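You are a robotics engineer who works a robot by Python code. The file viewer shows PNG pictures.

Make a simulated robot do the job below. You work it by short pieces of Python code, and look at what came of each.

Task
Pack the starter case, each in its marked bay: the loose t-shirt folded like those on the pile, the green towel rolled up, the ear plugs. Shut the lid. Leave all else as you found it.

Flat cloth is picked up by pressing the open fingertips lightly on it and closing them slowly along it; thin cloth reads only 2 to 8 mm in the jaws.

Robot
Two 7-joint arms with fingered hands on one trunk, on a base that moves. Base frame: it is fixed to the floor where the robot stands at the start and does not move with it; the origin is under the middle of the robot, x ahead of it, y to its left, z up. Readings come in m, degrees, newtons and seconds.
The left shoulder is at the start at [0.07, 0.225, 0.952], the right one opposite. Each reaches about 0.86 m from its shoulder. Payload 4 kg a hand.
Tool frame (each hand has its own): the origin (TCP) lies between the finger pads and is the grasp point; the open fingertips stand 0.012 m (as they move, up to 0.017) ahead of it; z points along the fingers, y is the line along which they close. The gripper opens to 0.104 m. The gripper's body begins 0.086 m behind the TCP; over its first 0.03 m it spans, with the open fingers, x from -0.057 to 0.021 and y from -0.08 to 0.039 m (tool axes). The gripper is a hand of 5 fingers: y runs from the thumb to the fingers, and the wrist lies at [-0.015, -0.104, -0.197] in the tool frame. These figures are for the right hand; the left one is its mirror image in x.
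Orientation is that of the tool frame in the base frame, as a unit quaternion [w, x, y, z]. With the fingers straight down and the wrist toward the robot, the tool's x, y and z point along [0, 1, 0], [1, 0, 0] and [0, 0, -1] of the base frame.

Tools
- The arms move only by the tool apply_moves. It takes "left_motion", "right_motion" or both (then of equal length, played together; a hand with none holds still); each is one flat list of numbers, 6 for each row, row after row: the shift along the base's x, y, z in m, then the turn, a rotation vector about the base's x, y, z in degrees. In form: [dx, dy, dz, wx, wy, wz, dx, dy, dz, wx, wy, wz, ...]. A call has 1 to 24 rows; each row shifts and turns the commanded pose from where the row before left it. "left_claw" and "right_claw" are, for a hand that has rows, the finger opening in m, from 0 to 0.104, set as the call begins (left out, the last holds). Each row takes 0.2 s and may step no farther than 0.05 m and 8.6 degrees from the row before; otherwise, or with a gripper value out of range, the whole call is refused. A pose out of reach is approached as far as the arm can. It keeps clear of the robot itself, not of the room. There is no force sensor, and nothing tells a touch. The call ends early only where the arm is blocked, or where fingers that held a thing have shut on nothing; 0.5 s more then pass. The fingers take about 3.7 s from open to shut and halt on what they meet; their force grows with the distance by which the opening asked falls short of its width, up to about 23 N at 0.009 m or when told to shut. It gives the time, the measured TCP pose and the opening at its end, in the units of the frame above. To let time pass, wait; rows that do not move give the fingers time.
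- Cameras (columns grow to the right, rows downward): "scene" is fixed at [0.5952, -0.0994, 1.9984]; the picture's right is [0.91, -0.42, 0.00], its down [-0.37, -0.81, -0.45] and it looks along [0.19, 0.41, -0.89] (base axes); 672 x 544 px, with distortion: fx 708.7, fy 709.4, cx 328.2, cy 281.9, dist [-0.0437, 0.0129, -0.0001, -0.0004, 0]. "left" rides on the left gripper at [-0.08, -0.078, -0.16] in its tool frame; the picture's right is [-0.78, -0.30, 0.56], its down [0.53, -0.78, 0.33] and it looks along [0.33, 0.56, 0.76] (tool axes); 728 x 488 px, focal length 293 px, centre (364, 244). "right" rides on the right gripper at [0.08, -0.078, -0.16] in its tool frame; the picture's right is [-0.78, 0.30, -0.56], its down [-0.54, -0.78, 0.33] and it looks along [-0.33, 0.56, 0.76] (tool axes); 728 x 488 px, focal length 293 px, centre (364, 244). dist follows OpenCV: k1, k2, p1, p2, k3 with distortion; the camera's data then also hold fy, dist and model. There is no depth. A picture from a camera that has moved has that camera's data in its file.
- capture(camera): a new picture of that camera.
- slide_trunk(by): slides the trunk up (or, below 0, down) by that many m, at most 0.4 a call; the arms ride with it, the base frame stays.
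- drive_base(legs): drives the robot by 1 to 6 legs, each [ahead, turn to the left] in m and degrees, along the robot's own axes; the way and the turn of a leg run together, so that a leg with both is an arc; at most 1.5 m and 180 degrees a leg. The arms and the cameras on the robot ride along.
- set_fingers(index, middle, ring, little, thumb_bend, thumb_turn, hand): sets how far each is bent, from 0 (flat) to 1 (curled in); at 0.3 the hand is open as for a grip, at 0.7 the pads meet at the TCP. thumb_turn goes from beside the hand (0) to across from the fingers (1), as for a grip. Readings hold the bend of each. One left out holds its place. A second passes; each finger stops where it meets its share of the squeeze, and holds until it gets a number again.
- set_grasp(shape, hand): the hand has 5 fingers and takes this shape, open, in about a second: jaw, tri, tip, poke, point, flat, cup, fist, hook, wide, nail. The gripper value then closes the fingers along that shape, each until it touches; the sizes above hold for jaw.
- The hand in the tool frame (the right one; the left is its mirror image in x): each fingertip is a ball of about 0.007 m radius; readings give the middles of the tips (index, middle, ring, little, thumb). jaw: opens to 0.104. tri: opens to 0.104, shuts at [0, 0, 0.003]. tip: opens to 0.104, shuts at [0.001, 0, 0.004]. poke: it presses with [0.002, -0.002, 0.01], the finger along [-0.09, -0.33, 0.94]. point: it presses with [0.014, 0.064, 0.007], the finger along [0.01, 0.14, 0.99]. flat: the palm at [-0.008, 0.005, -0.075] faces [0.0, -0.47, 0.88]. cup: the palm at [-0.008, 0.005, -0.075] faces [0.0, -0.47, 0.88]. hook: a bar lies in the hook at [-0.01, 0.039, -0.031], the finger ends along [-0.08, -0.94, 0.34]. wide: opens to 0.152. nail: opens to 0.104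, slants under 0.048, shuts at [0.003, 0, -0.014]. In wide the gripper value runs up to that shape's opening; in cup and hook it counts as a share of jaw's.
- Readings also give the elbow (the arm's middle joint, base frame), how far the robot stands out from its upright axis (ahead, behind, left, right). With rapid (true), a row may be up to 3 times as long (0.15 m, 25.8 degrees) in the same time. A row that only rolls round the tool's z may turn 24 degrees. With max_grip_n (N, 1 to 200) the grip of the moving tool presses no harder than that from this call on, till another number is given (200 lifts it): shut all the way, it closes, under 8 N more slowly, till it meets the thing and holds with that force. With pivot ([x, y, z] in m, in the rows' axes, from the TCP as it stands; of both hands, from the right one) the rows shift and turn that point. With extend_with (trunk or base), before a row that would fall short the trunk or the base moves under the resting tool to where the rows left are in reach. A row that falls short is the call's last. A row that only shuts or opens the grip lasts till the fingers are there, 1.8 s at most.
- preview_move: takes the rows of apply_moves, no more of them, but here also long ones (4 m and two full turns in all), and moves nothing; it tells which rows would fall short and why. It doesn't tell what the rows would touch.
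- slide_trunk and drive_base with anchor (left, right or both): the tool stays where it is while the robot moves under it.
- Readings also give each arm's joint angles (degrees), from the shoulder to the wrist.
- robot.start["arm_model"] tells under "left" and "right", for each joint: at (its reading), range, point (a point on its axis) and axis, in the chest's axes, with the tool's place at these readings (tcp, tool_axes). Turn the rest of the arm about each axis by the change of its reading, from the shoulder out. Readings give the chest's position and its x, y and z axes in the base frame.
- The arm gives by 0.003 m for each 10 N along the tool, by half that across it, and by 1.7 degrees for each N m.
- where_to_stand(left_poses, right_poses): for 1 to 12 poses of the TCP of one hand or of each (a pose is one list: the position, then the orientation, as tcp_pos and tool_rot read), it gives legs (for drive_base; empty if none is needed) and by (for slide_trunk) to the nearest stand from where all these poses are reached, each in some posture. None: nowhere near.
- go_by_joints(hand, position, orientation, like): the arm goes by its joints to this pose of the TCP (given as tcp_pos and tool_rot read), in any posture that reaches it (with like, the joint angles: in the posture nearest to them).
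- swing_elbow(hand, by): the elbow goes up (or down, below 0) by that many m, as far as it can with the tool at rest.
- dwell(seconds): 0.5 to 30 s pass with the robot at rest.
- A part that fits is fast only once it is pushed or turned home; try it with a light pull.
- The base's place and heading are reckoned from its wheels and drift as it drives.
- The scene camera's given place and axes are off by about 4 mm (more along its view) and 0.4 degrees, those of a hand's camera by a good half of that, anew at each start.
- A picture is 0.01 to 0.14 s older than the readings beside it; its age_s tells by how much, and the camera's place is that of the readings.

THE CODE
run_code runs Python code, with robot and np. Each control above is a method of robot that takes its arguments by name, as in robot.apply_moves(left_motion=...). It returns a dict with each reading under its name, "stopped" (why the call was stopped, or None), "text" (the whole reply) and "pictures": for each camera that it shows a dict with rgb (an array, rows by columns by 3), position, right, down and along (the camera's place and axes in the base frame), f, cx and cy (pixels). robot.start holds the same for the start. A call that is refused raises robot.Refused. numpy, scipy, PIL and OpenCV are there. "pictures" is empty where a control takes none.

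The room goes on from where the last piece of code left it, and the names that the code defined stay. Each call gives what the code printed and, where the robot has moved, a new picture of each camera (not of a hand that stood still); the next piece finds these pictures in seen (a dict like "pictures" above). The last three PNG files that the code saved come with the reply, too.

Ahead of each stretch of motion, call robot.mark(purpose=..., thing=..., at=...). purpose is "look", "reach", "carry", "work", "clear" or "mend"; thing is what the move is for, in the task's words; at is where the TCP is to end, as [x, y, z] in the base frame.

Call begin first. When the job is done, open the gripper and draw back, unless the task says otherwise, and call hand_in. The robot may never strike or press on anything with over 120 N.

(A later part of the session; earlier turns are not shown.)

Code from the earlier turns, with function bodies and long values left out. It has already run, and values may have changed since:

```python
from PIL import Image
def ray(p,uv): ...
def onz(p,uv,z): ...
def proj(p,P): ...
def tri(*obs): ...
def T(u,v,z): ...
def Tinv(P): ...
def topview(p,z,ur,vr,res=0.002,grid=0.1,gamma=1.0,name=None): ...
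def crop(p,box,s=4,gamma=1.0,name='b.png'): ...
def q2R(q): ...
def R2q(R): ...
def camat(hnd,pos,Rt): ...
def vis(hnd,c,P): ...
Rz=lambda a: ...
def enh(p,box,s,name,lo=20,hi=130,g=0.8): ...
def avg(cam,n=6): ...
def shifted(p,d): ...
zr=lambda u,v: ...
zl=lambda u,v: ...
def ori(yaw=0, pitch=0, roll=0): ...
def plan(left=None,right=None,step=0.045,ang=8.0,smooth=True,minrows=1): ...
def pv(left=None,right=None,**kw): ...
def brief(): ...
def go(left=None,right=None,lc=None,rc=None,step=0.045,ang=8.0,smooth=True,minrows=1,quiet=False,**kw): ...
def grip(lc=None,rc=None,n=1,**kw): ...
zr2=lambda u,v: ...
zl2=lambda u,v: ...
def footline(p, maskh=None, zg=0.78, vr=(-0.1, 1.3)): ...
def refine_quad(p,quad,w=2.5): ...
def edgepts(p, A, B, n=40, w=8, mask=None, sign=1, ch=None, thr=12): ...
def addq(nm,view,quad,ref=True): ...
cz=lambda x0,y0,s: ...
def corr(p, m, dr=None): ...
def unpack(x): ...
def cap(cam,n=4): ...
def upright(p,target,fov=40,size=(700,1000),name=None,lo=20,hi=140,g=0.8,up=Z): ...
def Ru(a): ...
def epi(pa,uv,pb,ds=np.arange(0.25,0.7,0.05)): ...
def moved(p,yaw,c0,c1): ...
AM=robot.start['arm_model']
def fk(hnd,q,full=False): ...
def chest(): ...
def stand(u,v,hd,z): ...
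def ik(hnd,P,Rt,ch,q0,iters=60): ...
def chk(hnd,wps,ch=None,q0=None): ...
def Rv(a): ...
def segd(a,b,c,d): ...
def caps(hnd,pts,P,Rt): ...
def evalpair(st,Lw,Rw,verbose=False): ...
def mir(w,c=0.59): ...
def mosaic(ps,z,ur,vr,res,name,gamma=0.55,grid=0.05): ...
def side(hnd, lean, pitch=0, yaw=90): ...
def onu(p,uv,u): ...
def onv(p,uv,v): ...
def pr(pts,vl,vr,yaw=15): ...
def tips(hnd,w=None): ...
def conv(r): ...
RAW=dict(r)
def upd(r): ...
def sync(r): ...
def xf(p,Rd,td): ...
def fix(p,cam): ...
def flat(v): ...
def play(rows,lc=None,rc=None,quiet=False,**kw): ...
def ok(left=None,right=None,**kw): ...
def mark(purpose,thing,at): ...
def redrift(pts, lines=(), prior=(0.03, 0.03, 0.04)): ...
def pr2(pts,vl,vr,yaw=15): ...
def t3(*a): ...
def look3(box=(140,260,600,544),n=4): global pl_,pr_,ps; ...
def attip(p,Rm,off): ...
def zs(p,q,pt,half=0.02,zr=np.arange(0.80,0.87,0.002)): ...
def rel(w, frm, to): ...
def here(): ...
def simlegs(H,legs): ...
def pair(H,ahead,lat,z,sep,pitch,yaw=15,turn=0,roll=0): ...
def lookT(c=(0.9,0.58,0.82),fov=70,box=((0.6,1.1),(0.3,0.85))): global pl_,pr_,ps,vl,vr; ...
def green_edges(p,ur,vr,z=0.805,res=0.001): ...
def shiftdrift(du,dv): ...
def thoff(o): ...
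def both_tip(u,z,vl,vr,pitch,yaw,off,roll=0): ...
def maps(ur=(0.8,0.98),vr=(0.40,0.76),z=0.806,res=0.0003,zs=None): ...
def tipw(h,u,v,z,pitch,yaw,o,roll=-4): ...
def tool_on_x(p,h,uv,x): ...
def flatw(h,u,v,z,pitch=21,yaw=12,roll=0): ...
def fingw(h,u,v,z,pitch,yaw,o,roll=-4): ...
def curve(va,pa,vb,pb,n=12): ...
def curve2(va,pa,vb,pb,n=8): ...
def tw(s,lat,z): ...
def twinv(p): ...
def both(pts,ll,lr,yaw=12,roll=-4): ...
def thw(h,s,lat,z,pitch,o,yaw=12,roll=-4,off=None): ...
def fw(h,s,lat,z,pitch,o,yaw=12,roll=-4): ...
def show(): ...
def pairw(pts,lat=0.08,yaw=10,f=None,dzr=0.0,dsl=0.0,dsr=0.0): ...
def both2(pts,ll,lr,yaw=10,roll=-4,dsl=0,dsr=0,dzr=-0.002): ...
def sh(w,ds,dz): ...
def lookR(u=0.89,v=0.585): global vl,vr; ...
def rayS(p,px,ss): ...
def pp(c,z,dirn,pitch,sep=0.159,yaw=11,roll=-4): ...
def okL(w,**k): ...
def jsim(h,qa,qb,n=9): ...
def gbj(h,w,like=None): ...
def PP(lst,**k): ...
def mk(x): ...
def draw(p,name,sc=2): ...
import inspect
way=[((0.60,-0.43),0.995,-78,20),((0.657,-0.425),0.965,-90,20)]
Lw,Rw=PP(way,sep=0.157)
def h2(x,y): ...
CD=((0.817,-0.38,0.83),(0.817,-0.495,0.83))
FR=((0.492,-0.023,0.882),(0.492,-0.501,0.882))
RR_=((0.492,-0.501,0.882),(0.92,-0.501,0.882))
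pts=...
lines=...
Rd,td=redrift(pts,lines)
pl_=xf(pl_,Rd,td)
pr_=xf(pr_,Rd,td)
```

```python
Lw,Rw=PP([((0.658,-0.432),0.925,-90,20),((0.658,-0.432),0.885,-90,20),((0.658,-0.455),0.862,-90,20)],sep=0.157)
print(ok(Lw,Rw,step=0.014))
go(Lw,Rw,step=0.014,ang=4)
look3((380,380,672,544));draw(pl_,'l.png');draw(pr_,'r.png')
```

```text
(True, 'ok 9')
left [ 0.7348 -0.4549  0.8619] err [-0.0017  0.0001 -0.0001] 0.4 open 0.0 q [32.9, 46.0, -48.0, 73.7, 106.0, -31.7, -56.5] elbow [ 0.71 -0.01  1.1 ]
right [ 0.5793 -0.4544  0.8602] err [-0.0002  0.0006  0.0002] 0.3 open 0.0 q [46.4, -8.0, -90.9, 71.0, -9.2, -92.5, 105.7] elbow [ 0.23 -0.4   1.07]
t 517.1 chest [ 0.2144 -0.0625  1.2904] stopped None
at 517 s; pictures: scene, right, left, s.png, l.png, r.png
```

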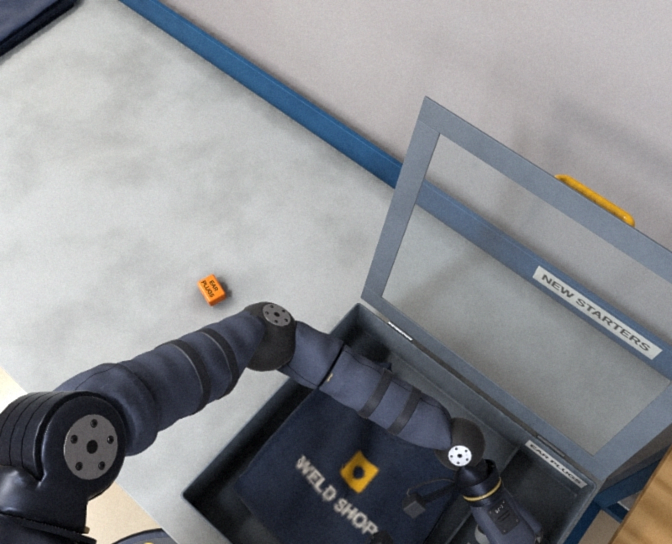

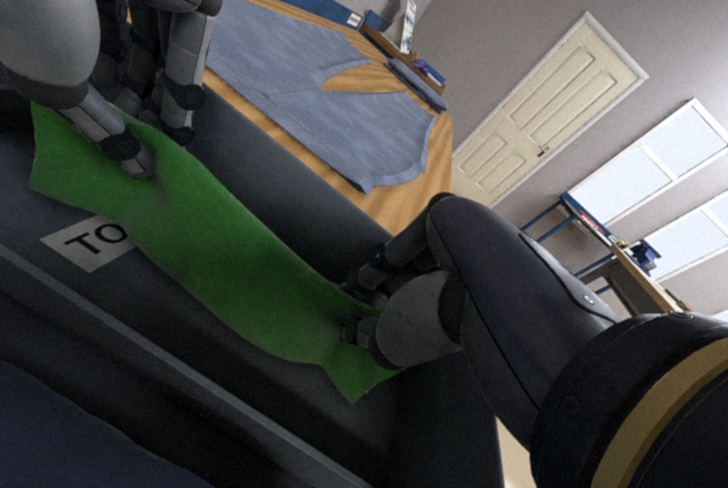

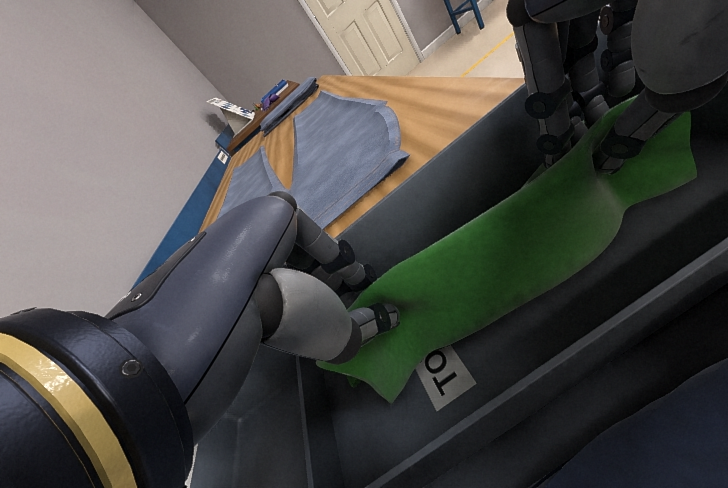

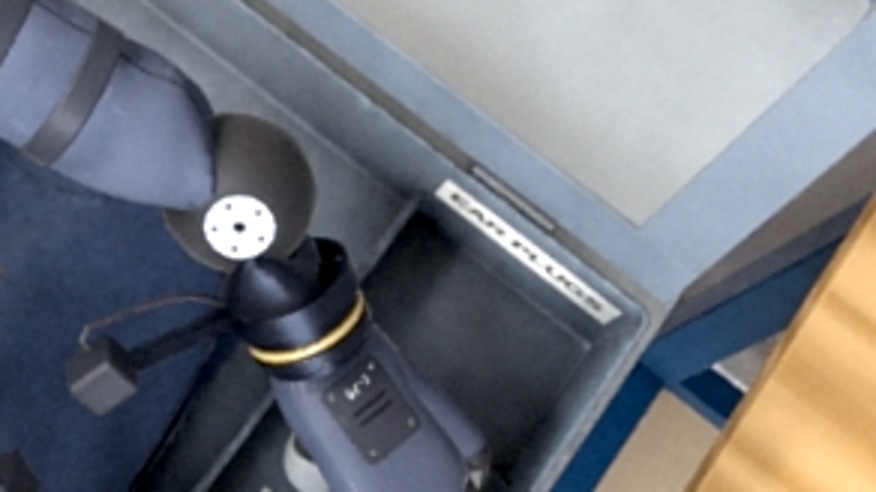

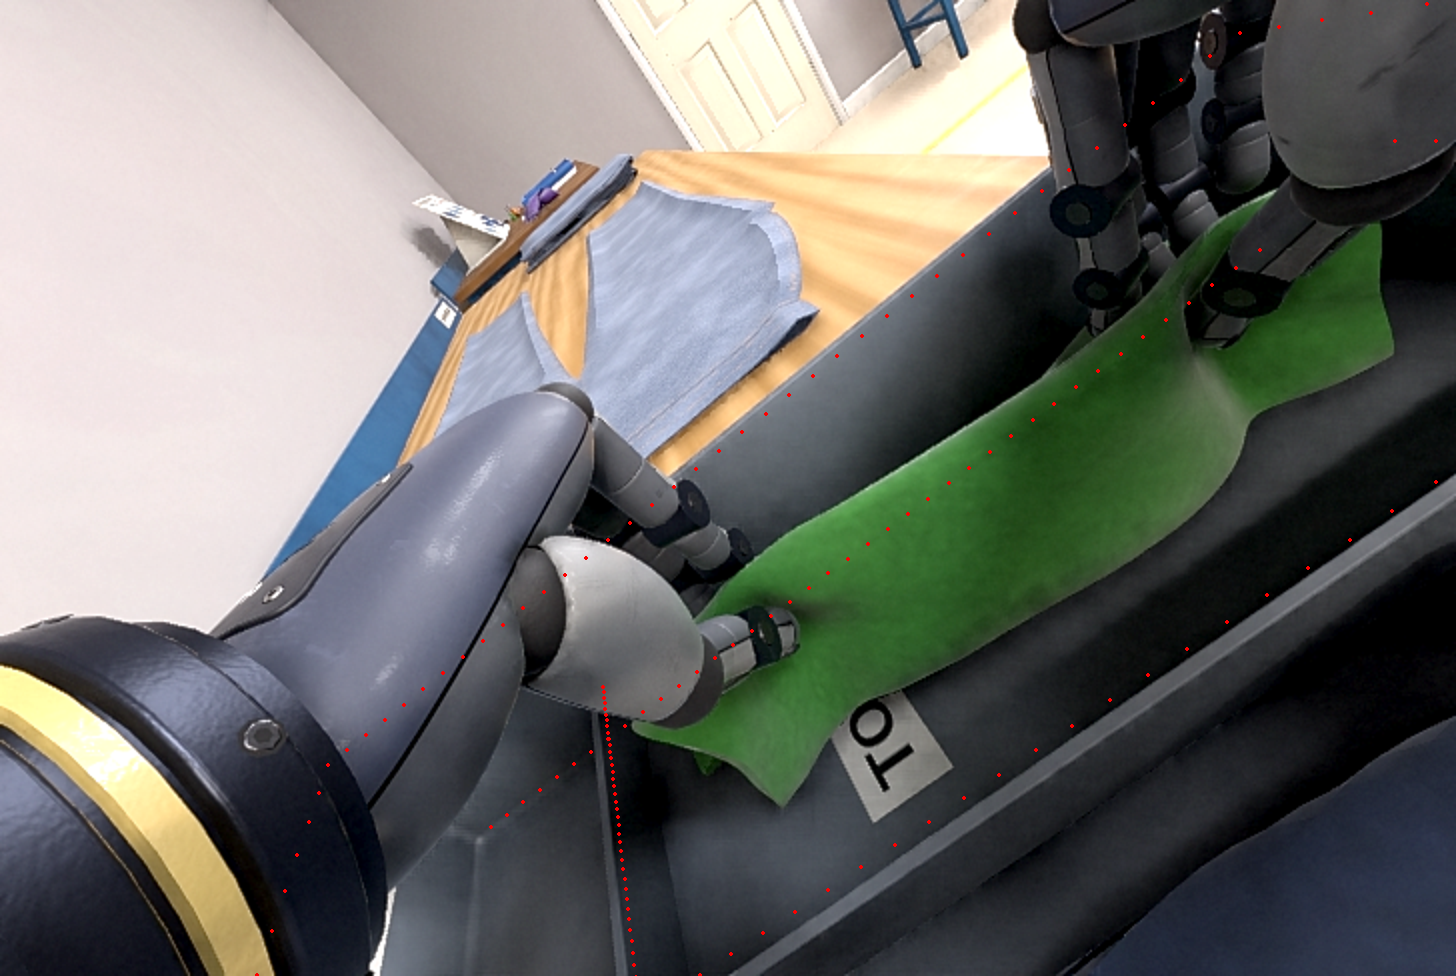

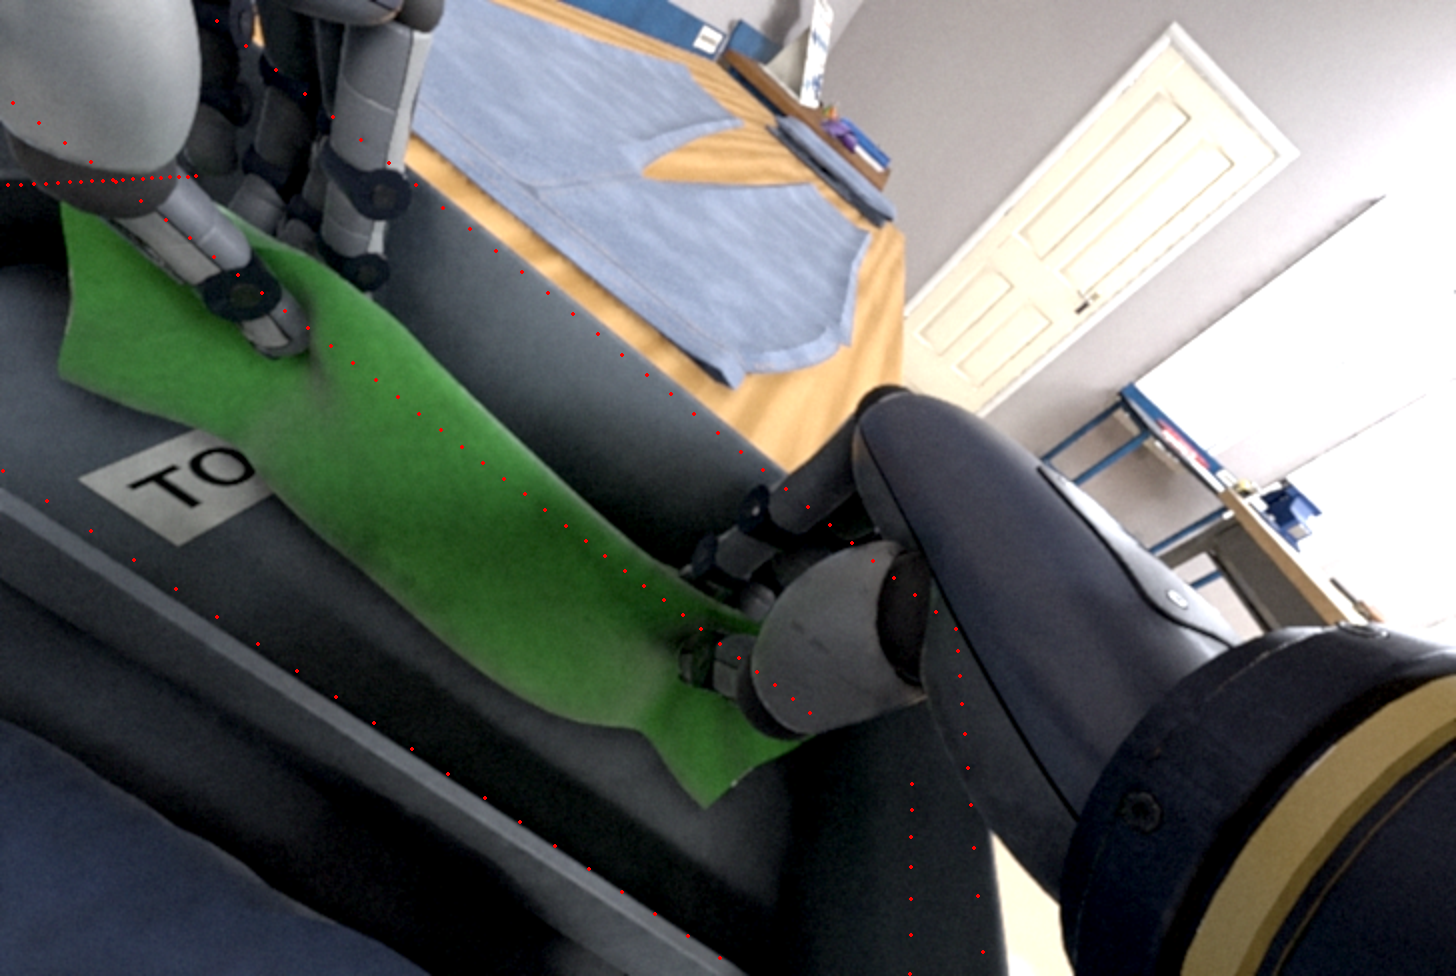

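```python
print(Tinv(onz(pl_,h2(705,772),0.806)),Tinv(onz(pl_,h2(1060,360),0.806)),t3((pl_,h2(783,805)),(pr_,h2(60,373))),t3((pl_,h2(1392,352)),(pr_,h2(706,805))))
Lw,Rw=PP([((0.658,-0.46),0.846,-90,22)],sep=0.157)
go(Lw,Rw,step=0.008,ang=4)
look3((380,380,672,544))
```

```text
[ 0.7923 -0.4477  0.806 ] [ 0.5766 -0.5106  0.806 ] (array([ 0.7618, -0.4122,  0.8182]), [0.0, 0.0]) (array([ 0.5402, -0.4205,  0.8159]), [0.0004, 0.0004])
left [ 0.7351 -0.4592  0.8472] err [-0.0014  0.0008  0.0012] 0.2 open 0.0 q [30.6, 43.1, -44.8, 70.2, 109.0, -31.6, -63.2] elbow [ 0.7  -0.02  1.08]
right [ 0.5794 -0.4592  0.8454] err [-0.0001  0.0008  0.0014] 0.2 open 0.0 q [45.3, -8.7, -92.2, 67.3, -11.5, -90.3, 107.6] elbow [ 0.23 -0.4   1.06]
t 518.1 chest [ 0.2138 -0.0619  1.2905] stopped None
at 518 s; pictures: scene, right, left, s.png, l.png, r.png
```

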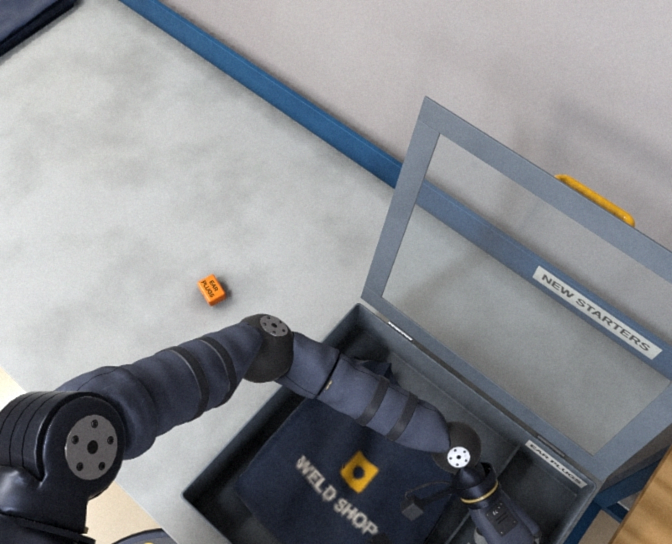

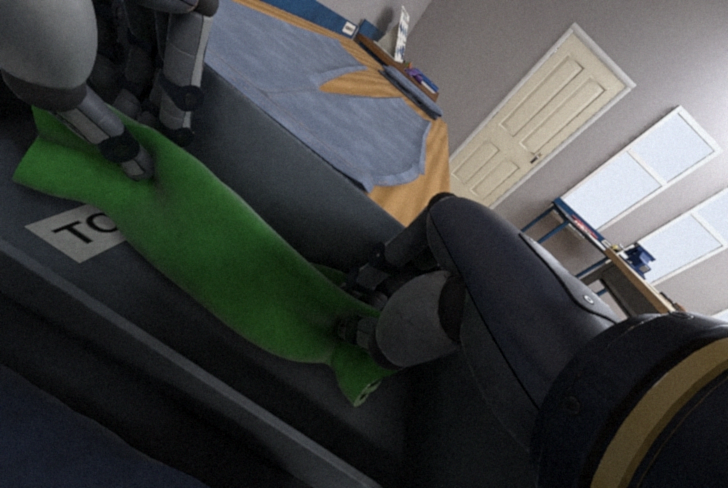

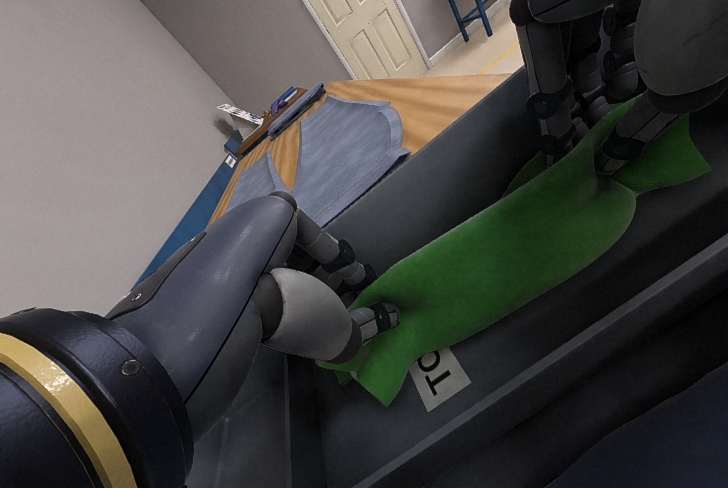

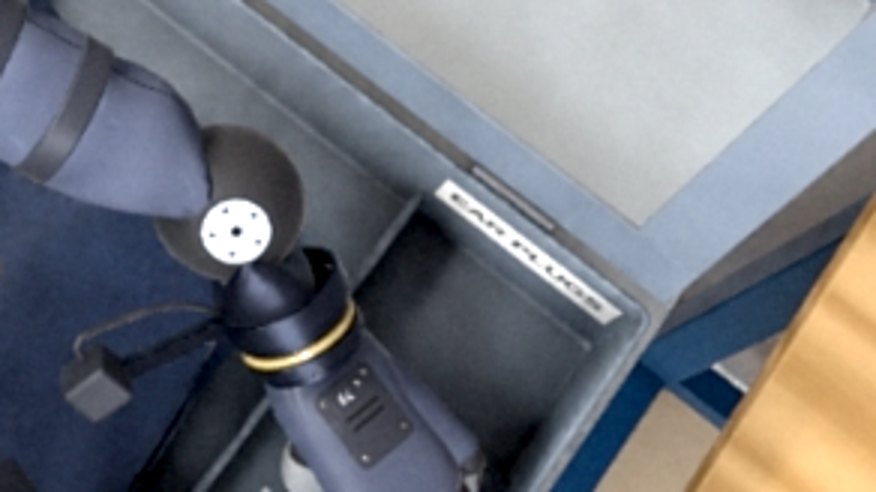

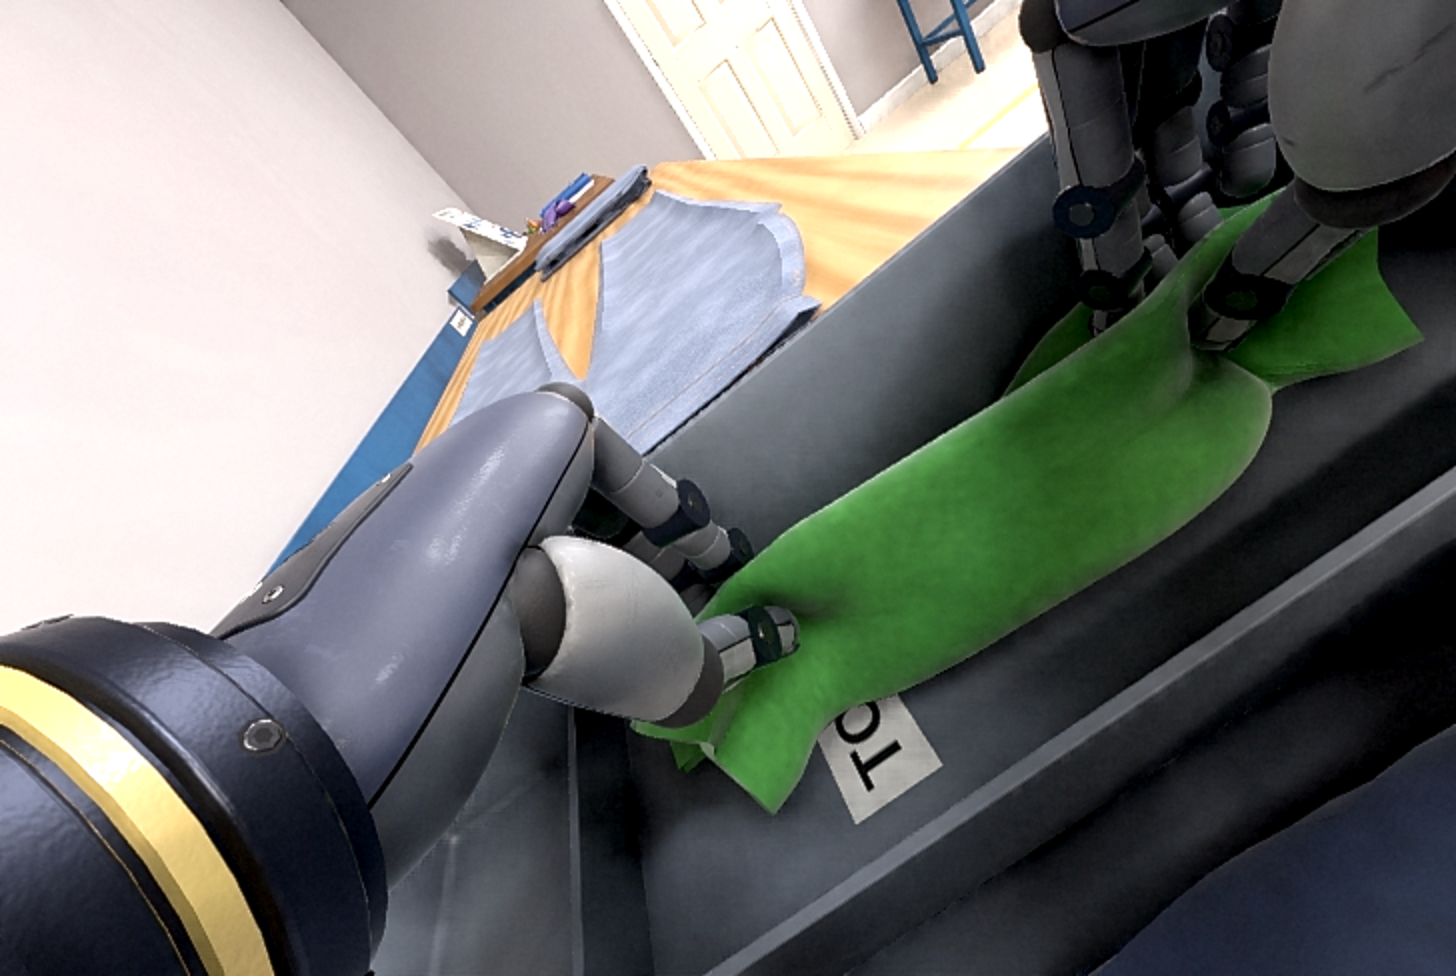

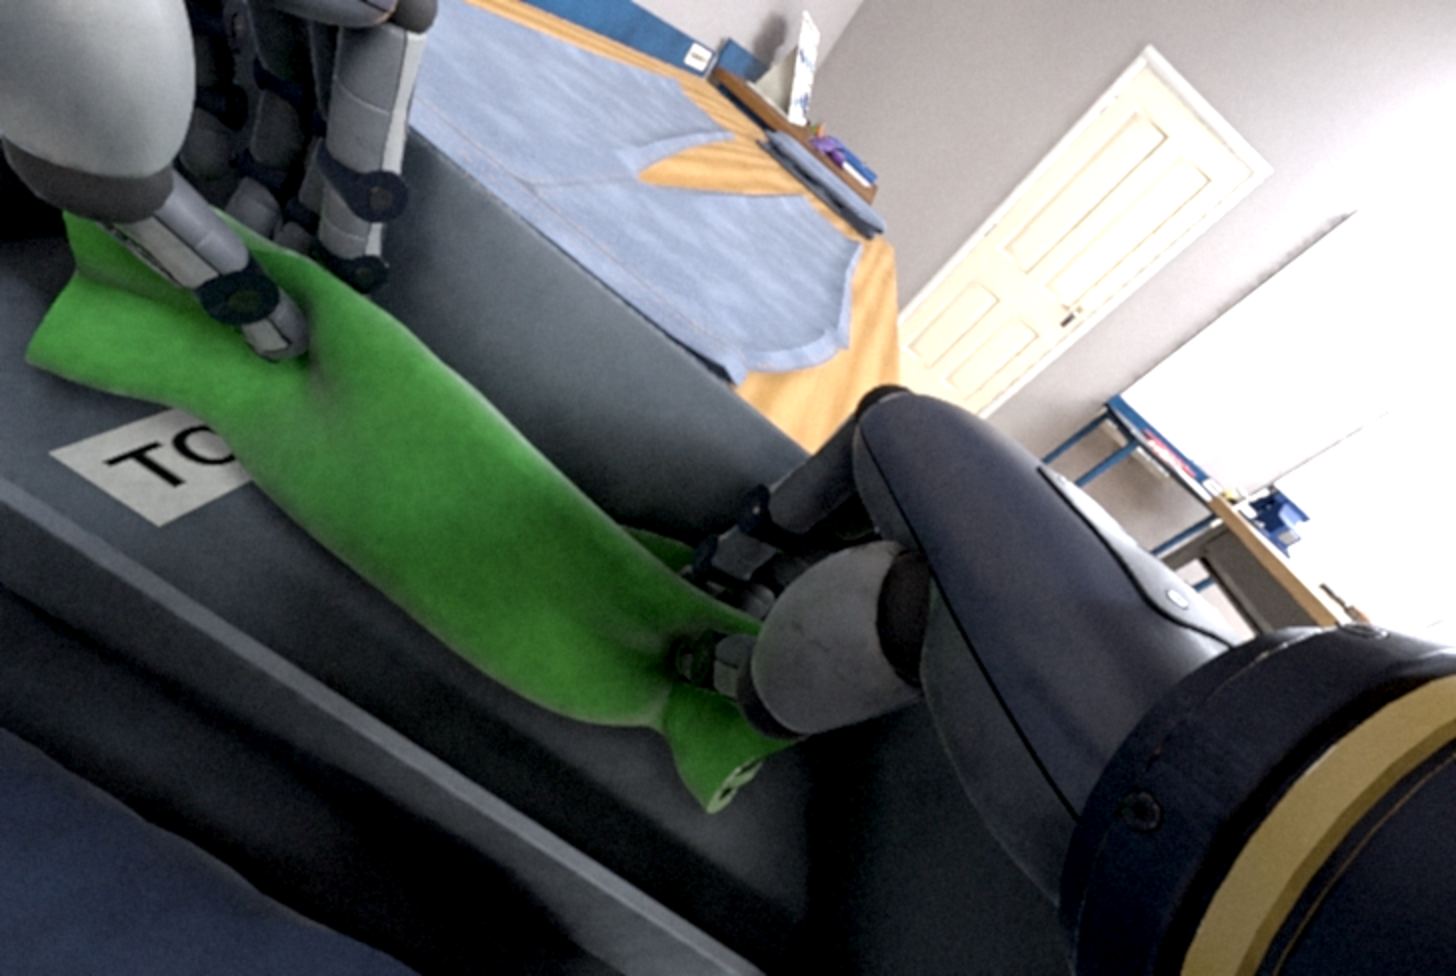

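```python
mark('clear','green towel',(0.7365,-0.44,0.95))
Lw,Rw=PP([((0.658,-0.455),0.849,-90,22),((0.658,-0.448),0.863,-90,22)],sep=0.157)
go(Lw,Rw,lc=0.036,rc=0.036,minrows=7)
Lw,Rw=PP([((0.658,-0.444),0.90,-90,22),((0.658,-0.44),0.95,-90,20)],sep=0.16)
go(Lw,Rw,step=0.02)
look3((380,380,672,544))
```

```text
left [ 0.736  -0.4476  0.8639] err [-0.0005  0.0004  0.0009] 0.3 open 0.0366 q [30.7, 47.3, -46.6, 75.2, 109.4, -30.2, -60.0] elbow [ 0.71 -0.    1.09]
right [ 0.5789 -0.4477  0.8612] err [-0.0006  0.0003  0.0002] 0.3 open 0.0373 q [46.4, -8.7, -92.7, 70.9, -10.2, -94.0, 107.2] elbow [ 0.24 -0.4   1.07]
t 520.0 chest [ 0.2143 -0.0623  1.29  ] stopped None
left [ 0.7376 -0.4395  0.9502] err [-0.0004  0.0005  0.0002] 0.3 open 0.0366 q [39.2, 57.3, -52.0, 88.1, 101.9, -31.9, -40.1] elbow [0.74 0.02 1.15]
right [ 0.5779 -0.4401  0.9486] err [-0.0001 -0.0001  0.0006] 0.3 open 0.037 q [51.8, -7.3, -86.9, 84.4, -5.7, -104.7, 99.8] elbow [ 0.24 -0.43  1.09]
t 521.5 chest [ 0.2146 -0.0624  1.2899] stopped None
at 522 s; pictures: scene, right, left, s.png, l.png, r.png
```

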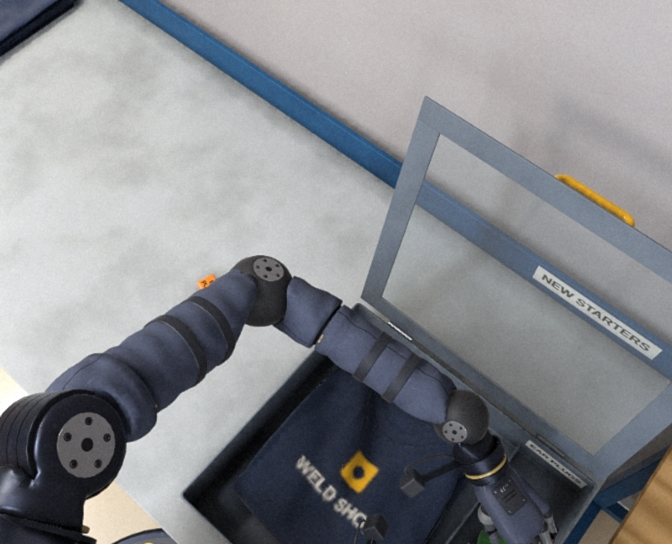

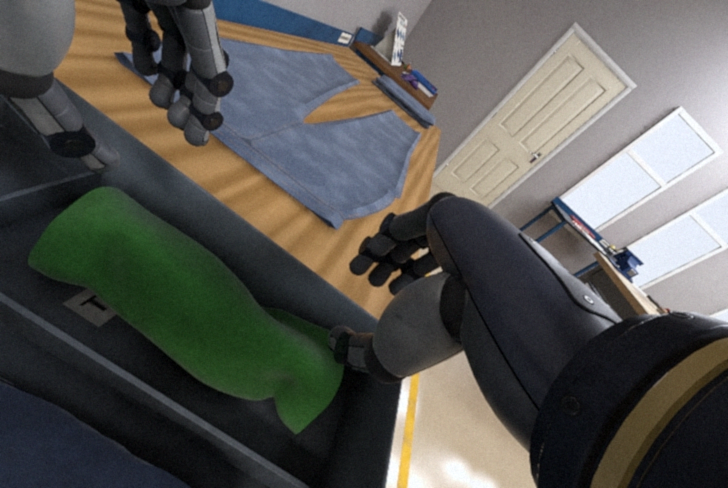

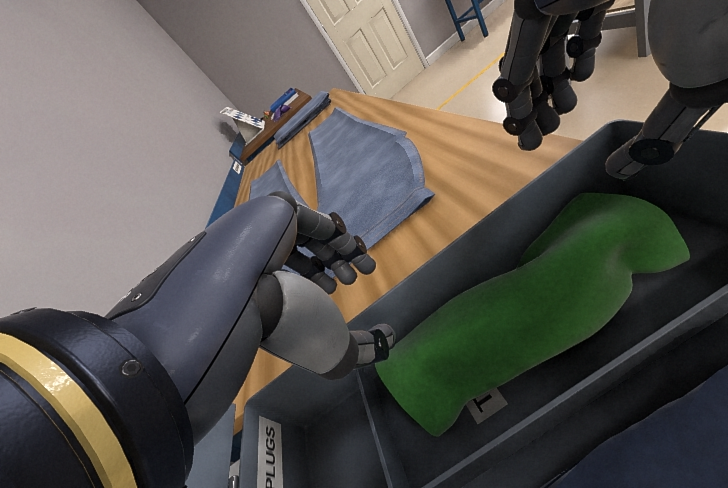

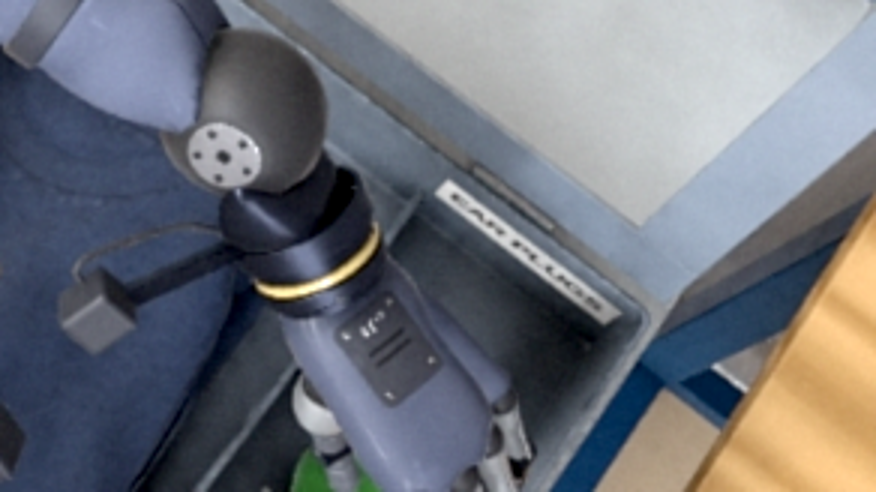

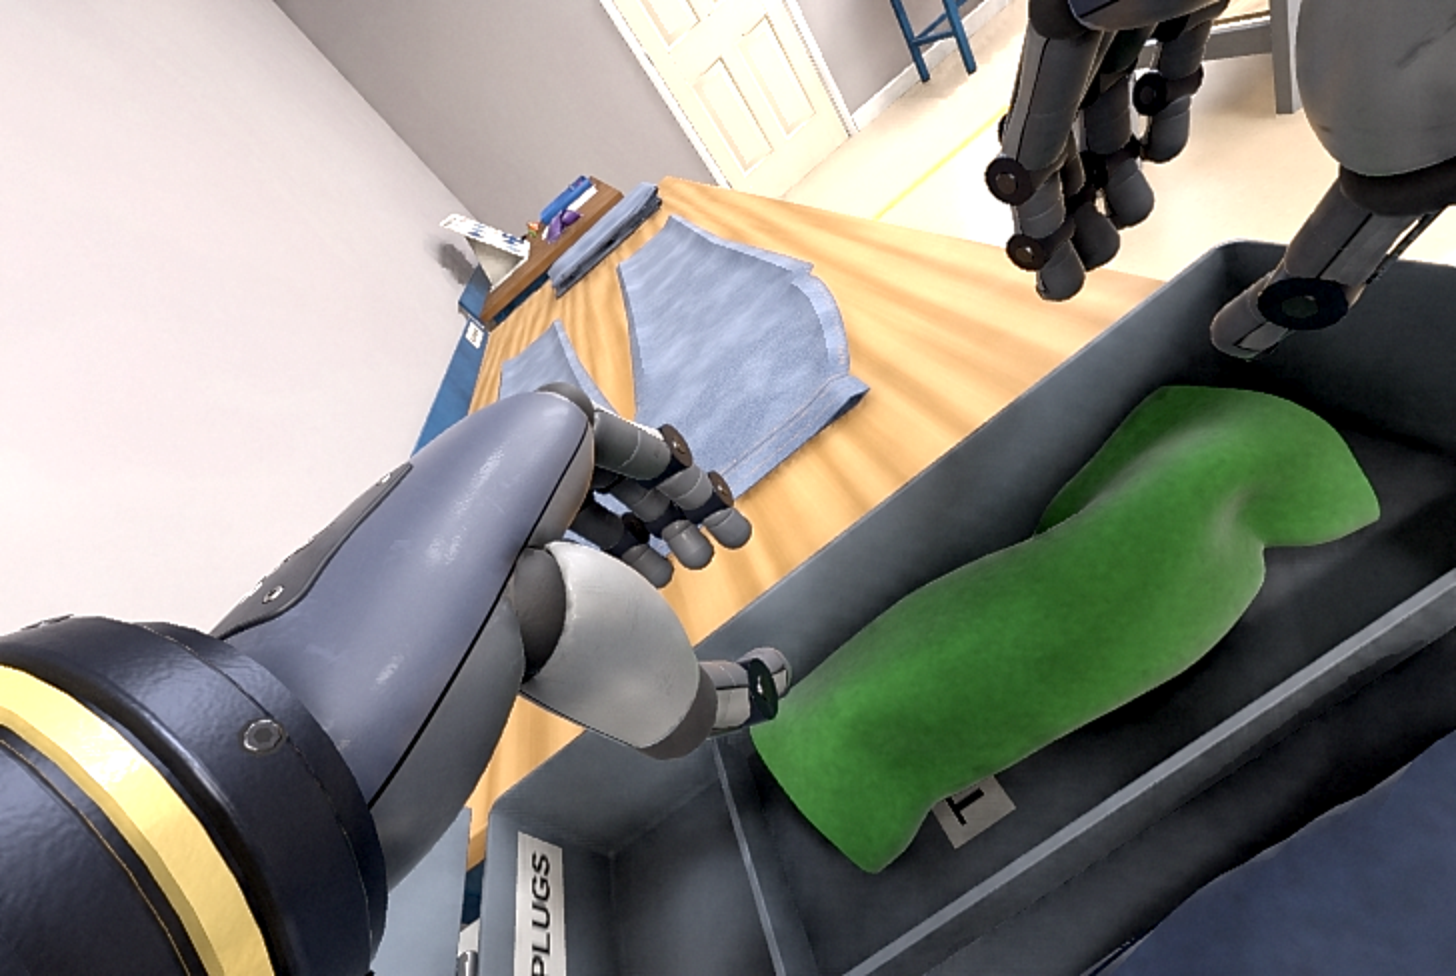

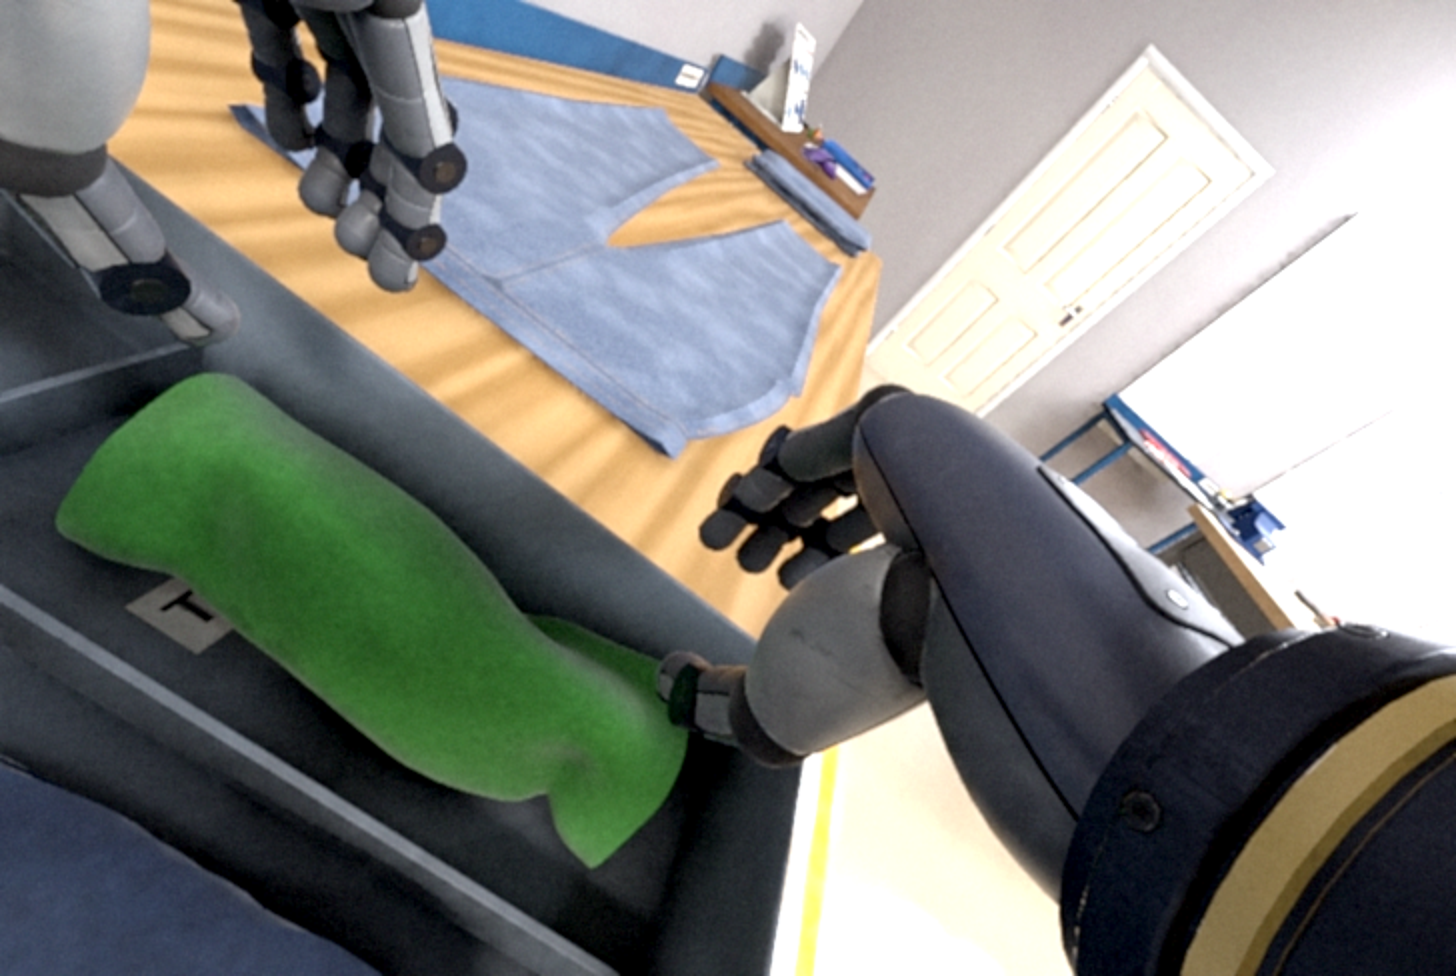

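```python
a=topview(pl_,0.825,(0.47,0.85),(-0.53,-0.35),res=0.0005,grid=0.05,gamma=0.6)
b=topview(pr_,0.825,(0.47,0.85),(-0.53,-0.35),res=0.0005,grid=0.05,gamma=0.6)
im=Image.new('RGB',(a.width*2,a.height));im.paste(a,(0,0));im.paste(b,(a.width,0));im.save('t.png')
for nm,a,b in(('far left corner',(876,870),(58,525)),('far right',(753,732),(210,375)),('near left',(1379,515),(592,866)),('crease',(1265,547),(548,795)),('flap start',(1037,533),(525,617))):
    print(nm,t3((pl_,h2(*a)),(pr_,h2(*b))))
```

```text
far left corner (array([ 0.772 , -0.4031,  0.8187]), [0.0003, 0.0003])
far right (array([ 0.7935, -0.4741,  0.8413]), [0.0001, 0.0001])
near left (array([ 0.5378, -0.4104,  0.8152]), [0.0001, 0.0001])
crease (array([ 0.5678, -0.4262,  0.81  ]), [0.0001, 0.0001])
flap start (array([ 0.6245, -0.4846,  0.8218]), [0.001, 0.001])
at 522 s; pictures: t.png
```

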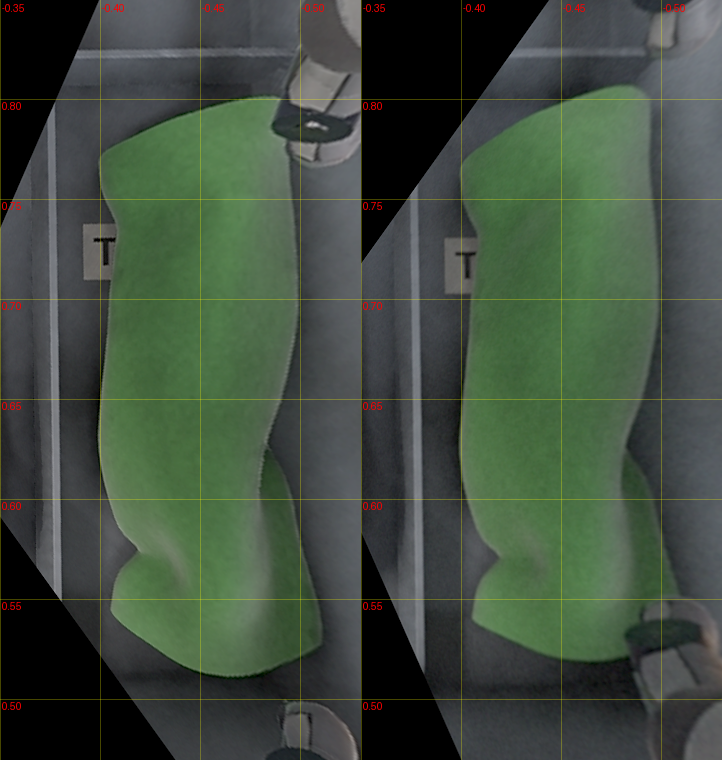

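```python
pl_=cap('left',10);pr_=cap('right',10)
a=upright(pl_,T(0.57,-0.46,0.83),fov=30,size=(900,800),name='a.png',lo=5,hi=90)
b=upright(pr_,T(0.57,-0.46,0.83),fov=40,size=(900,800),name='b.png',lo=5,hi=90)
```

```text
at 522 s; pictures: a.png, b.png
```

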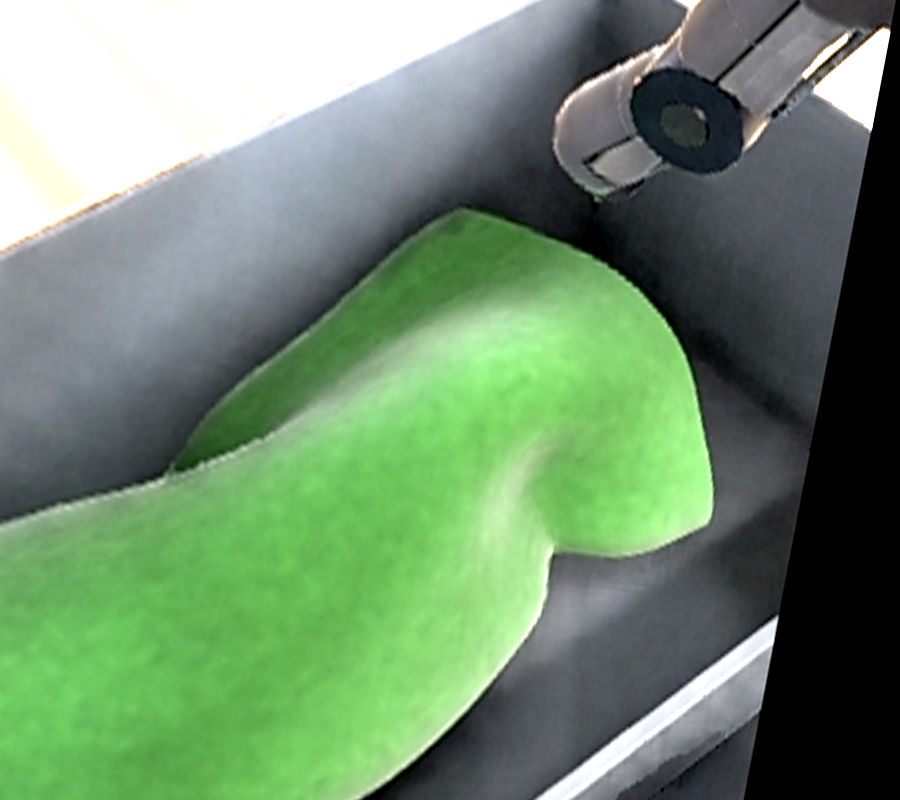

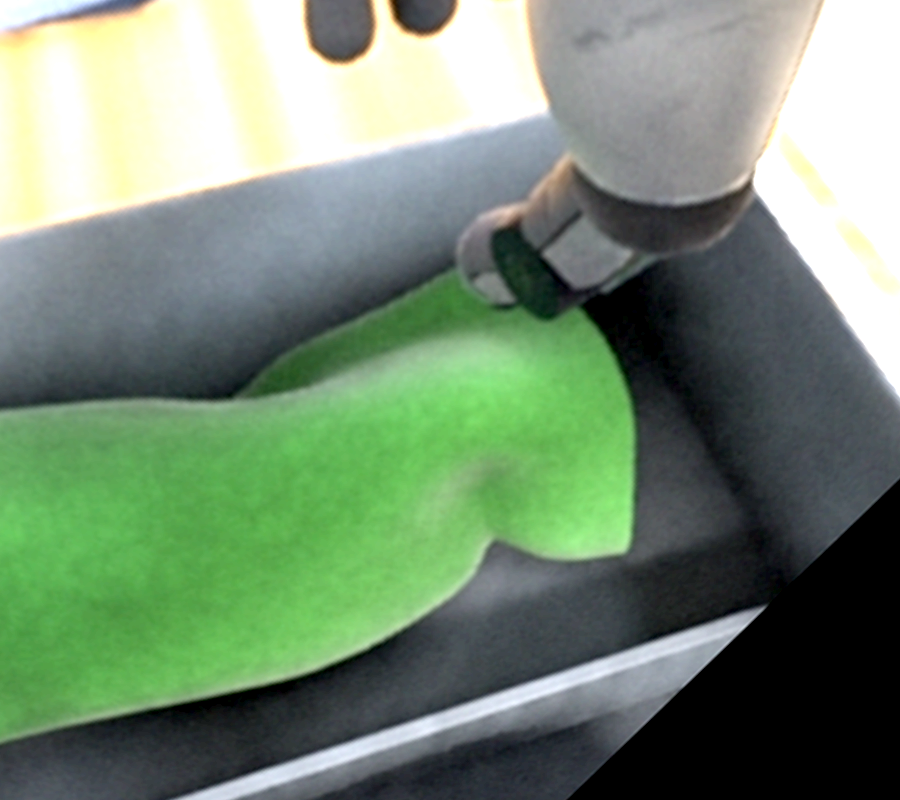

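```python
print({k:v for k,v in RAW.items() if k not in('pictures','text') and 'finger' not in k})
print(AM['left']['range']);print(np.round(AM['left']['point'],3),np.round(AM['left']['axis'],2),AM['left']['at'])
ps=cap('scene',12)
enh(ps,(540,150,660,250),8,'s.png',15,200)
```

```text
{'stopped': None, 'time': 521.5, 'left_tcp_pos': [0.8438, -0.0767, 0.9502], 'left_tool_rot': [0.179, 0.976, 0.125, -0.011], 'left_opening': 0.0366, 'left_shape': 'jaw', 'left_bend': [0.56, 0.56, 0.56, 0.56, 0.56, 1.0], 'left_joint angles': [39.2, 57.3, -52.0, 88.1, 101.9, -31.9, -40.1], 'left_elbow': [0.644, 0.336, 1.149], 'right_tcp_pos': [0.7008, -0.148, 0.9486], 'right_tool_rot': [0.155, 0.93, 0.323, 0.088], 'right_opening': 0.037, 'right_shape': 'jaw', 'right_bend': [0.56, 0.56, 0.56, 0.56, 0.56, 1.0], 'right_joint angles': [51.8, -7.3, -86.9, 84.4, -5.7, -104.7, 99.8], 'right_elbow': [0.393, -0.284, 1.09], 'trunk travel left (down, up)': [-0.785, 0.155], 'robot x, y, heading': [0.2053, 0.0294, -32.5], 'stands out': [0.65, 0.27, 0.57, 0.31], 'chest position': [0.2078, 0.0296, 1.2899], 'chest axes': [[0.8403, -0.5421, -0.0003], [0.5421, 0.8403, -0.0003], [0.0004, 0.0001, 1.0]], "left joints allow a turn about the tool's z of": [140.0, 0.0], "right joints allow a turn about the tool's z of": [20.0, -110.0], 'taken': ''}
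[[-66.0, 170.0], [-23.0, 147.0], [-147.0, 147.0], [2.0, 144.0], [-164.0, 164.0], [-115.0, 115.0], [-172.0, 172.0]]
[[0.07  0.155 0.   ]
 [0.07  0.225 0.   ]
 [0.105 0.273 0.079]
 [0.201 0.369 0.267]
 [0.258 0.387 0.349]
 [0.394 0.386 0.51 ]
 [0.428 0.386 0.466]] [[ 0.   -1.   -0.  ]
 [-0.91  0.    0.41]
 [-0.36 -0.48 -0.8 ]
 [ 0.68  0.45 -0.58]
 [-0.65  0.   -0.76]
 [-0.   -1.   -0.  ]
 [-0.6  -0.    0.8 ]] [155.84, 28.82, -120.83, 32.81, 116.71, -102.73, 0.14]
at 522 s; pictures: s.png
```

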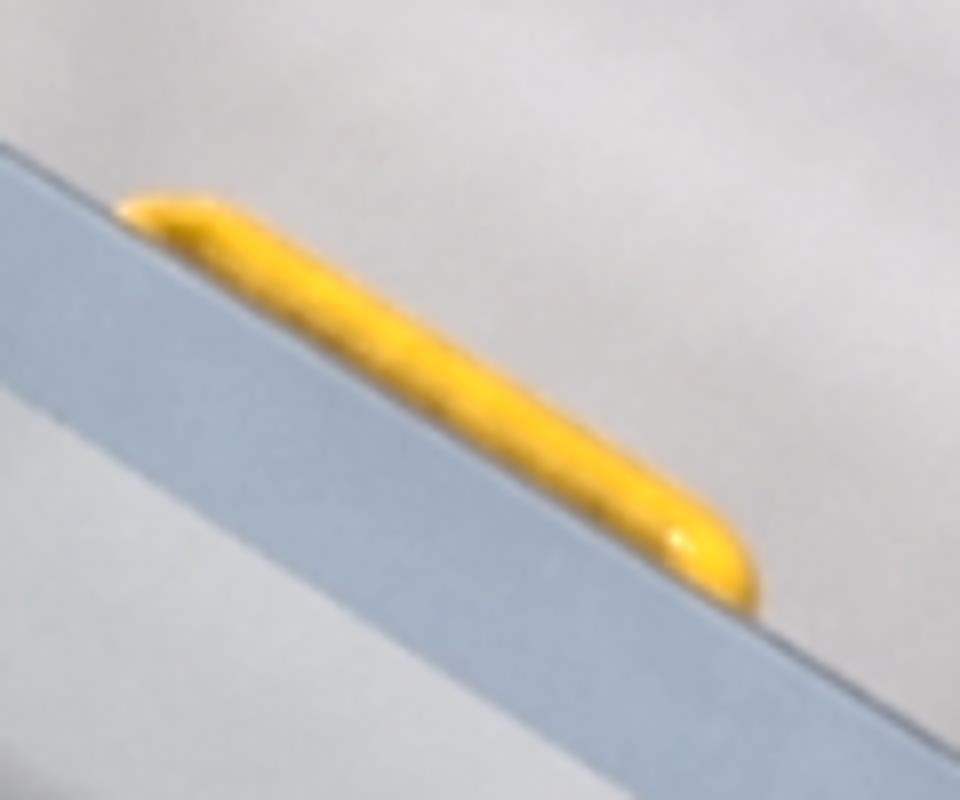

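```python
found=[]
def scan(nm,o,d=0):
    if isinstance(o,dict) and 'rgb' in o and 'position' in o and 'along' in o:
        if o['rgb'].shape[:2]==(488,728):
            q=proj(o,T(1.06,-0.26,1.28))[0];dd=(T(1.06,-0.26,1.28)-o['position'])@np.array(o['along'])
            if dd>0 and 0<q[0]<728 and 0<q[1]<488: found.append((nm,o,q))
    elif d<2 and isinstance(o,dict):
        for k,v in list(o.items()): scan(nm+'.'+str(k),v,d+1)
    elif d<2 and isinstance(o,(list,tuple)) and len(o)<50:
        for k,v in enumerate(o): scan(nm+'.'+str(k),v,d+1)
for k,v in list(globals().items()):
    if k not in('found','__builtins__'): scan(k,v)
for nm,o,q in found: print(nm,Tinv(np.array(o['position'])).round(2),q.round(0))
```

```text
R [0.57 0.47 1.39] [686. 265.]
P3.right [0.57 0.47 1.39] [686. 265.]
VW.R3.0 [0.57 0.47 1.39] [686. 265.]
cams.R3 [0.57 0.47 1.39] [684. 267.]
cR3 [0.57 0.47 1.39] [684. 267.]
L5 [0.41 0.81 1.44] [585.  83.]
L6 [0.72 0.84 1.38] [517. 341.]
L7 [0.7  0.85 1.42] [503. 341.]
L8 [0.84 0.78 1.45] [418. 232.]
Rq [0.24 0.52 0.69] [490. 353.]
R22 [0.34 0.09 1.16] [553.  12.]
L30 [0.27 0.78 0.9 ] [218. 175.]
L31 [0.16 0.79 0.85] [338. 179.]
L32 [0.18 0.65 0.61] [724. 188.]
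R32 [0.19 0.51 0.61] [467. 355.]
L33 [ 0.58 -0.13  1.33] [390. 135.]
R33 [ 0.57 -0.28  1.33] [363. 159.]
at 522 s; pictures: none, as the robot has not moved
```

```python
ims=[];VH={}
for nm in('L8','L6','L33','R33','R','L30'):
    p=globals()[nm];D=np.linalg.norm(T(1.05,-0.26,1.3)-p['position'])
    vc=upright(p,T(1.05,-0.26,1.3),fov=np.degrees(2*np.arctan(0.11/D)),size=(500,500),lo=10,hi=190);VH[nm]=vc;ims.append(vc['rgb'])
Image.fromarray(np.vstack([np.hstack(ims[:3]),np.hstack(ims[3:])])).save('a.png')
```

```text
at 522 s; pictures: a.png
```

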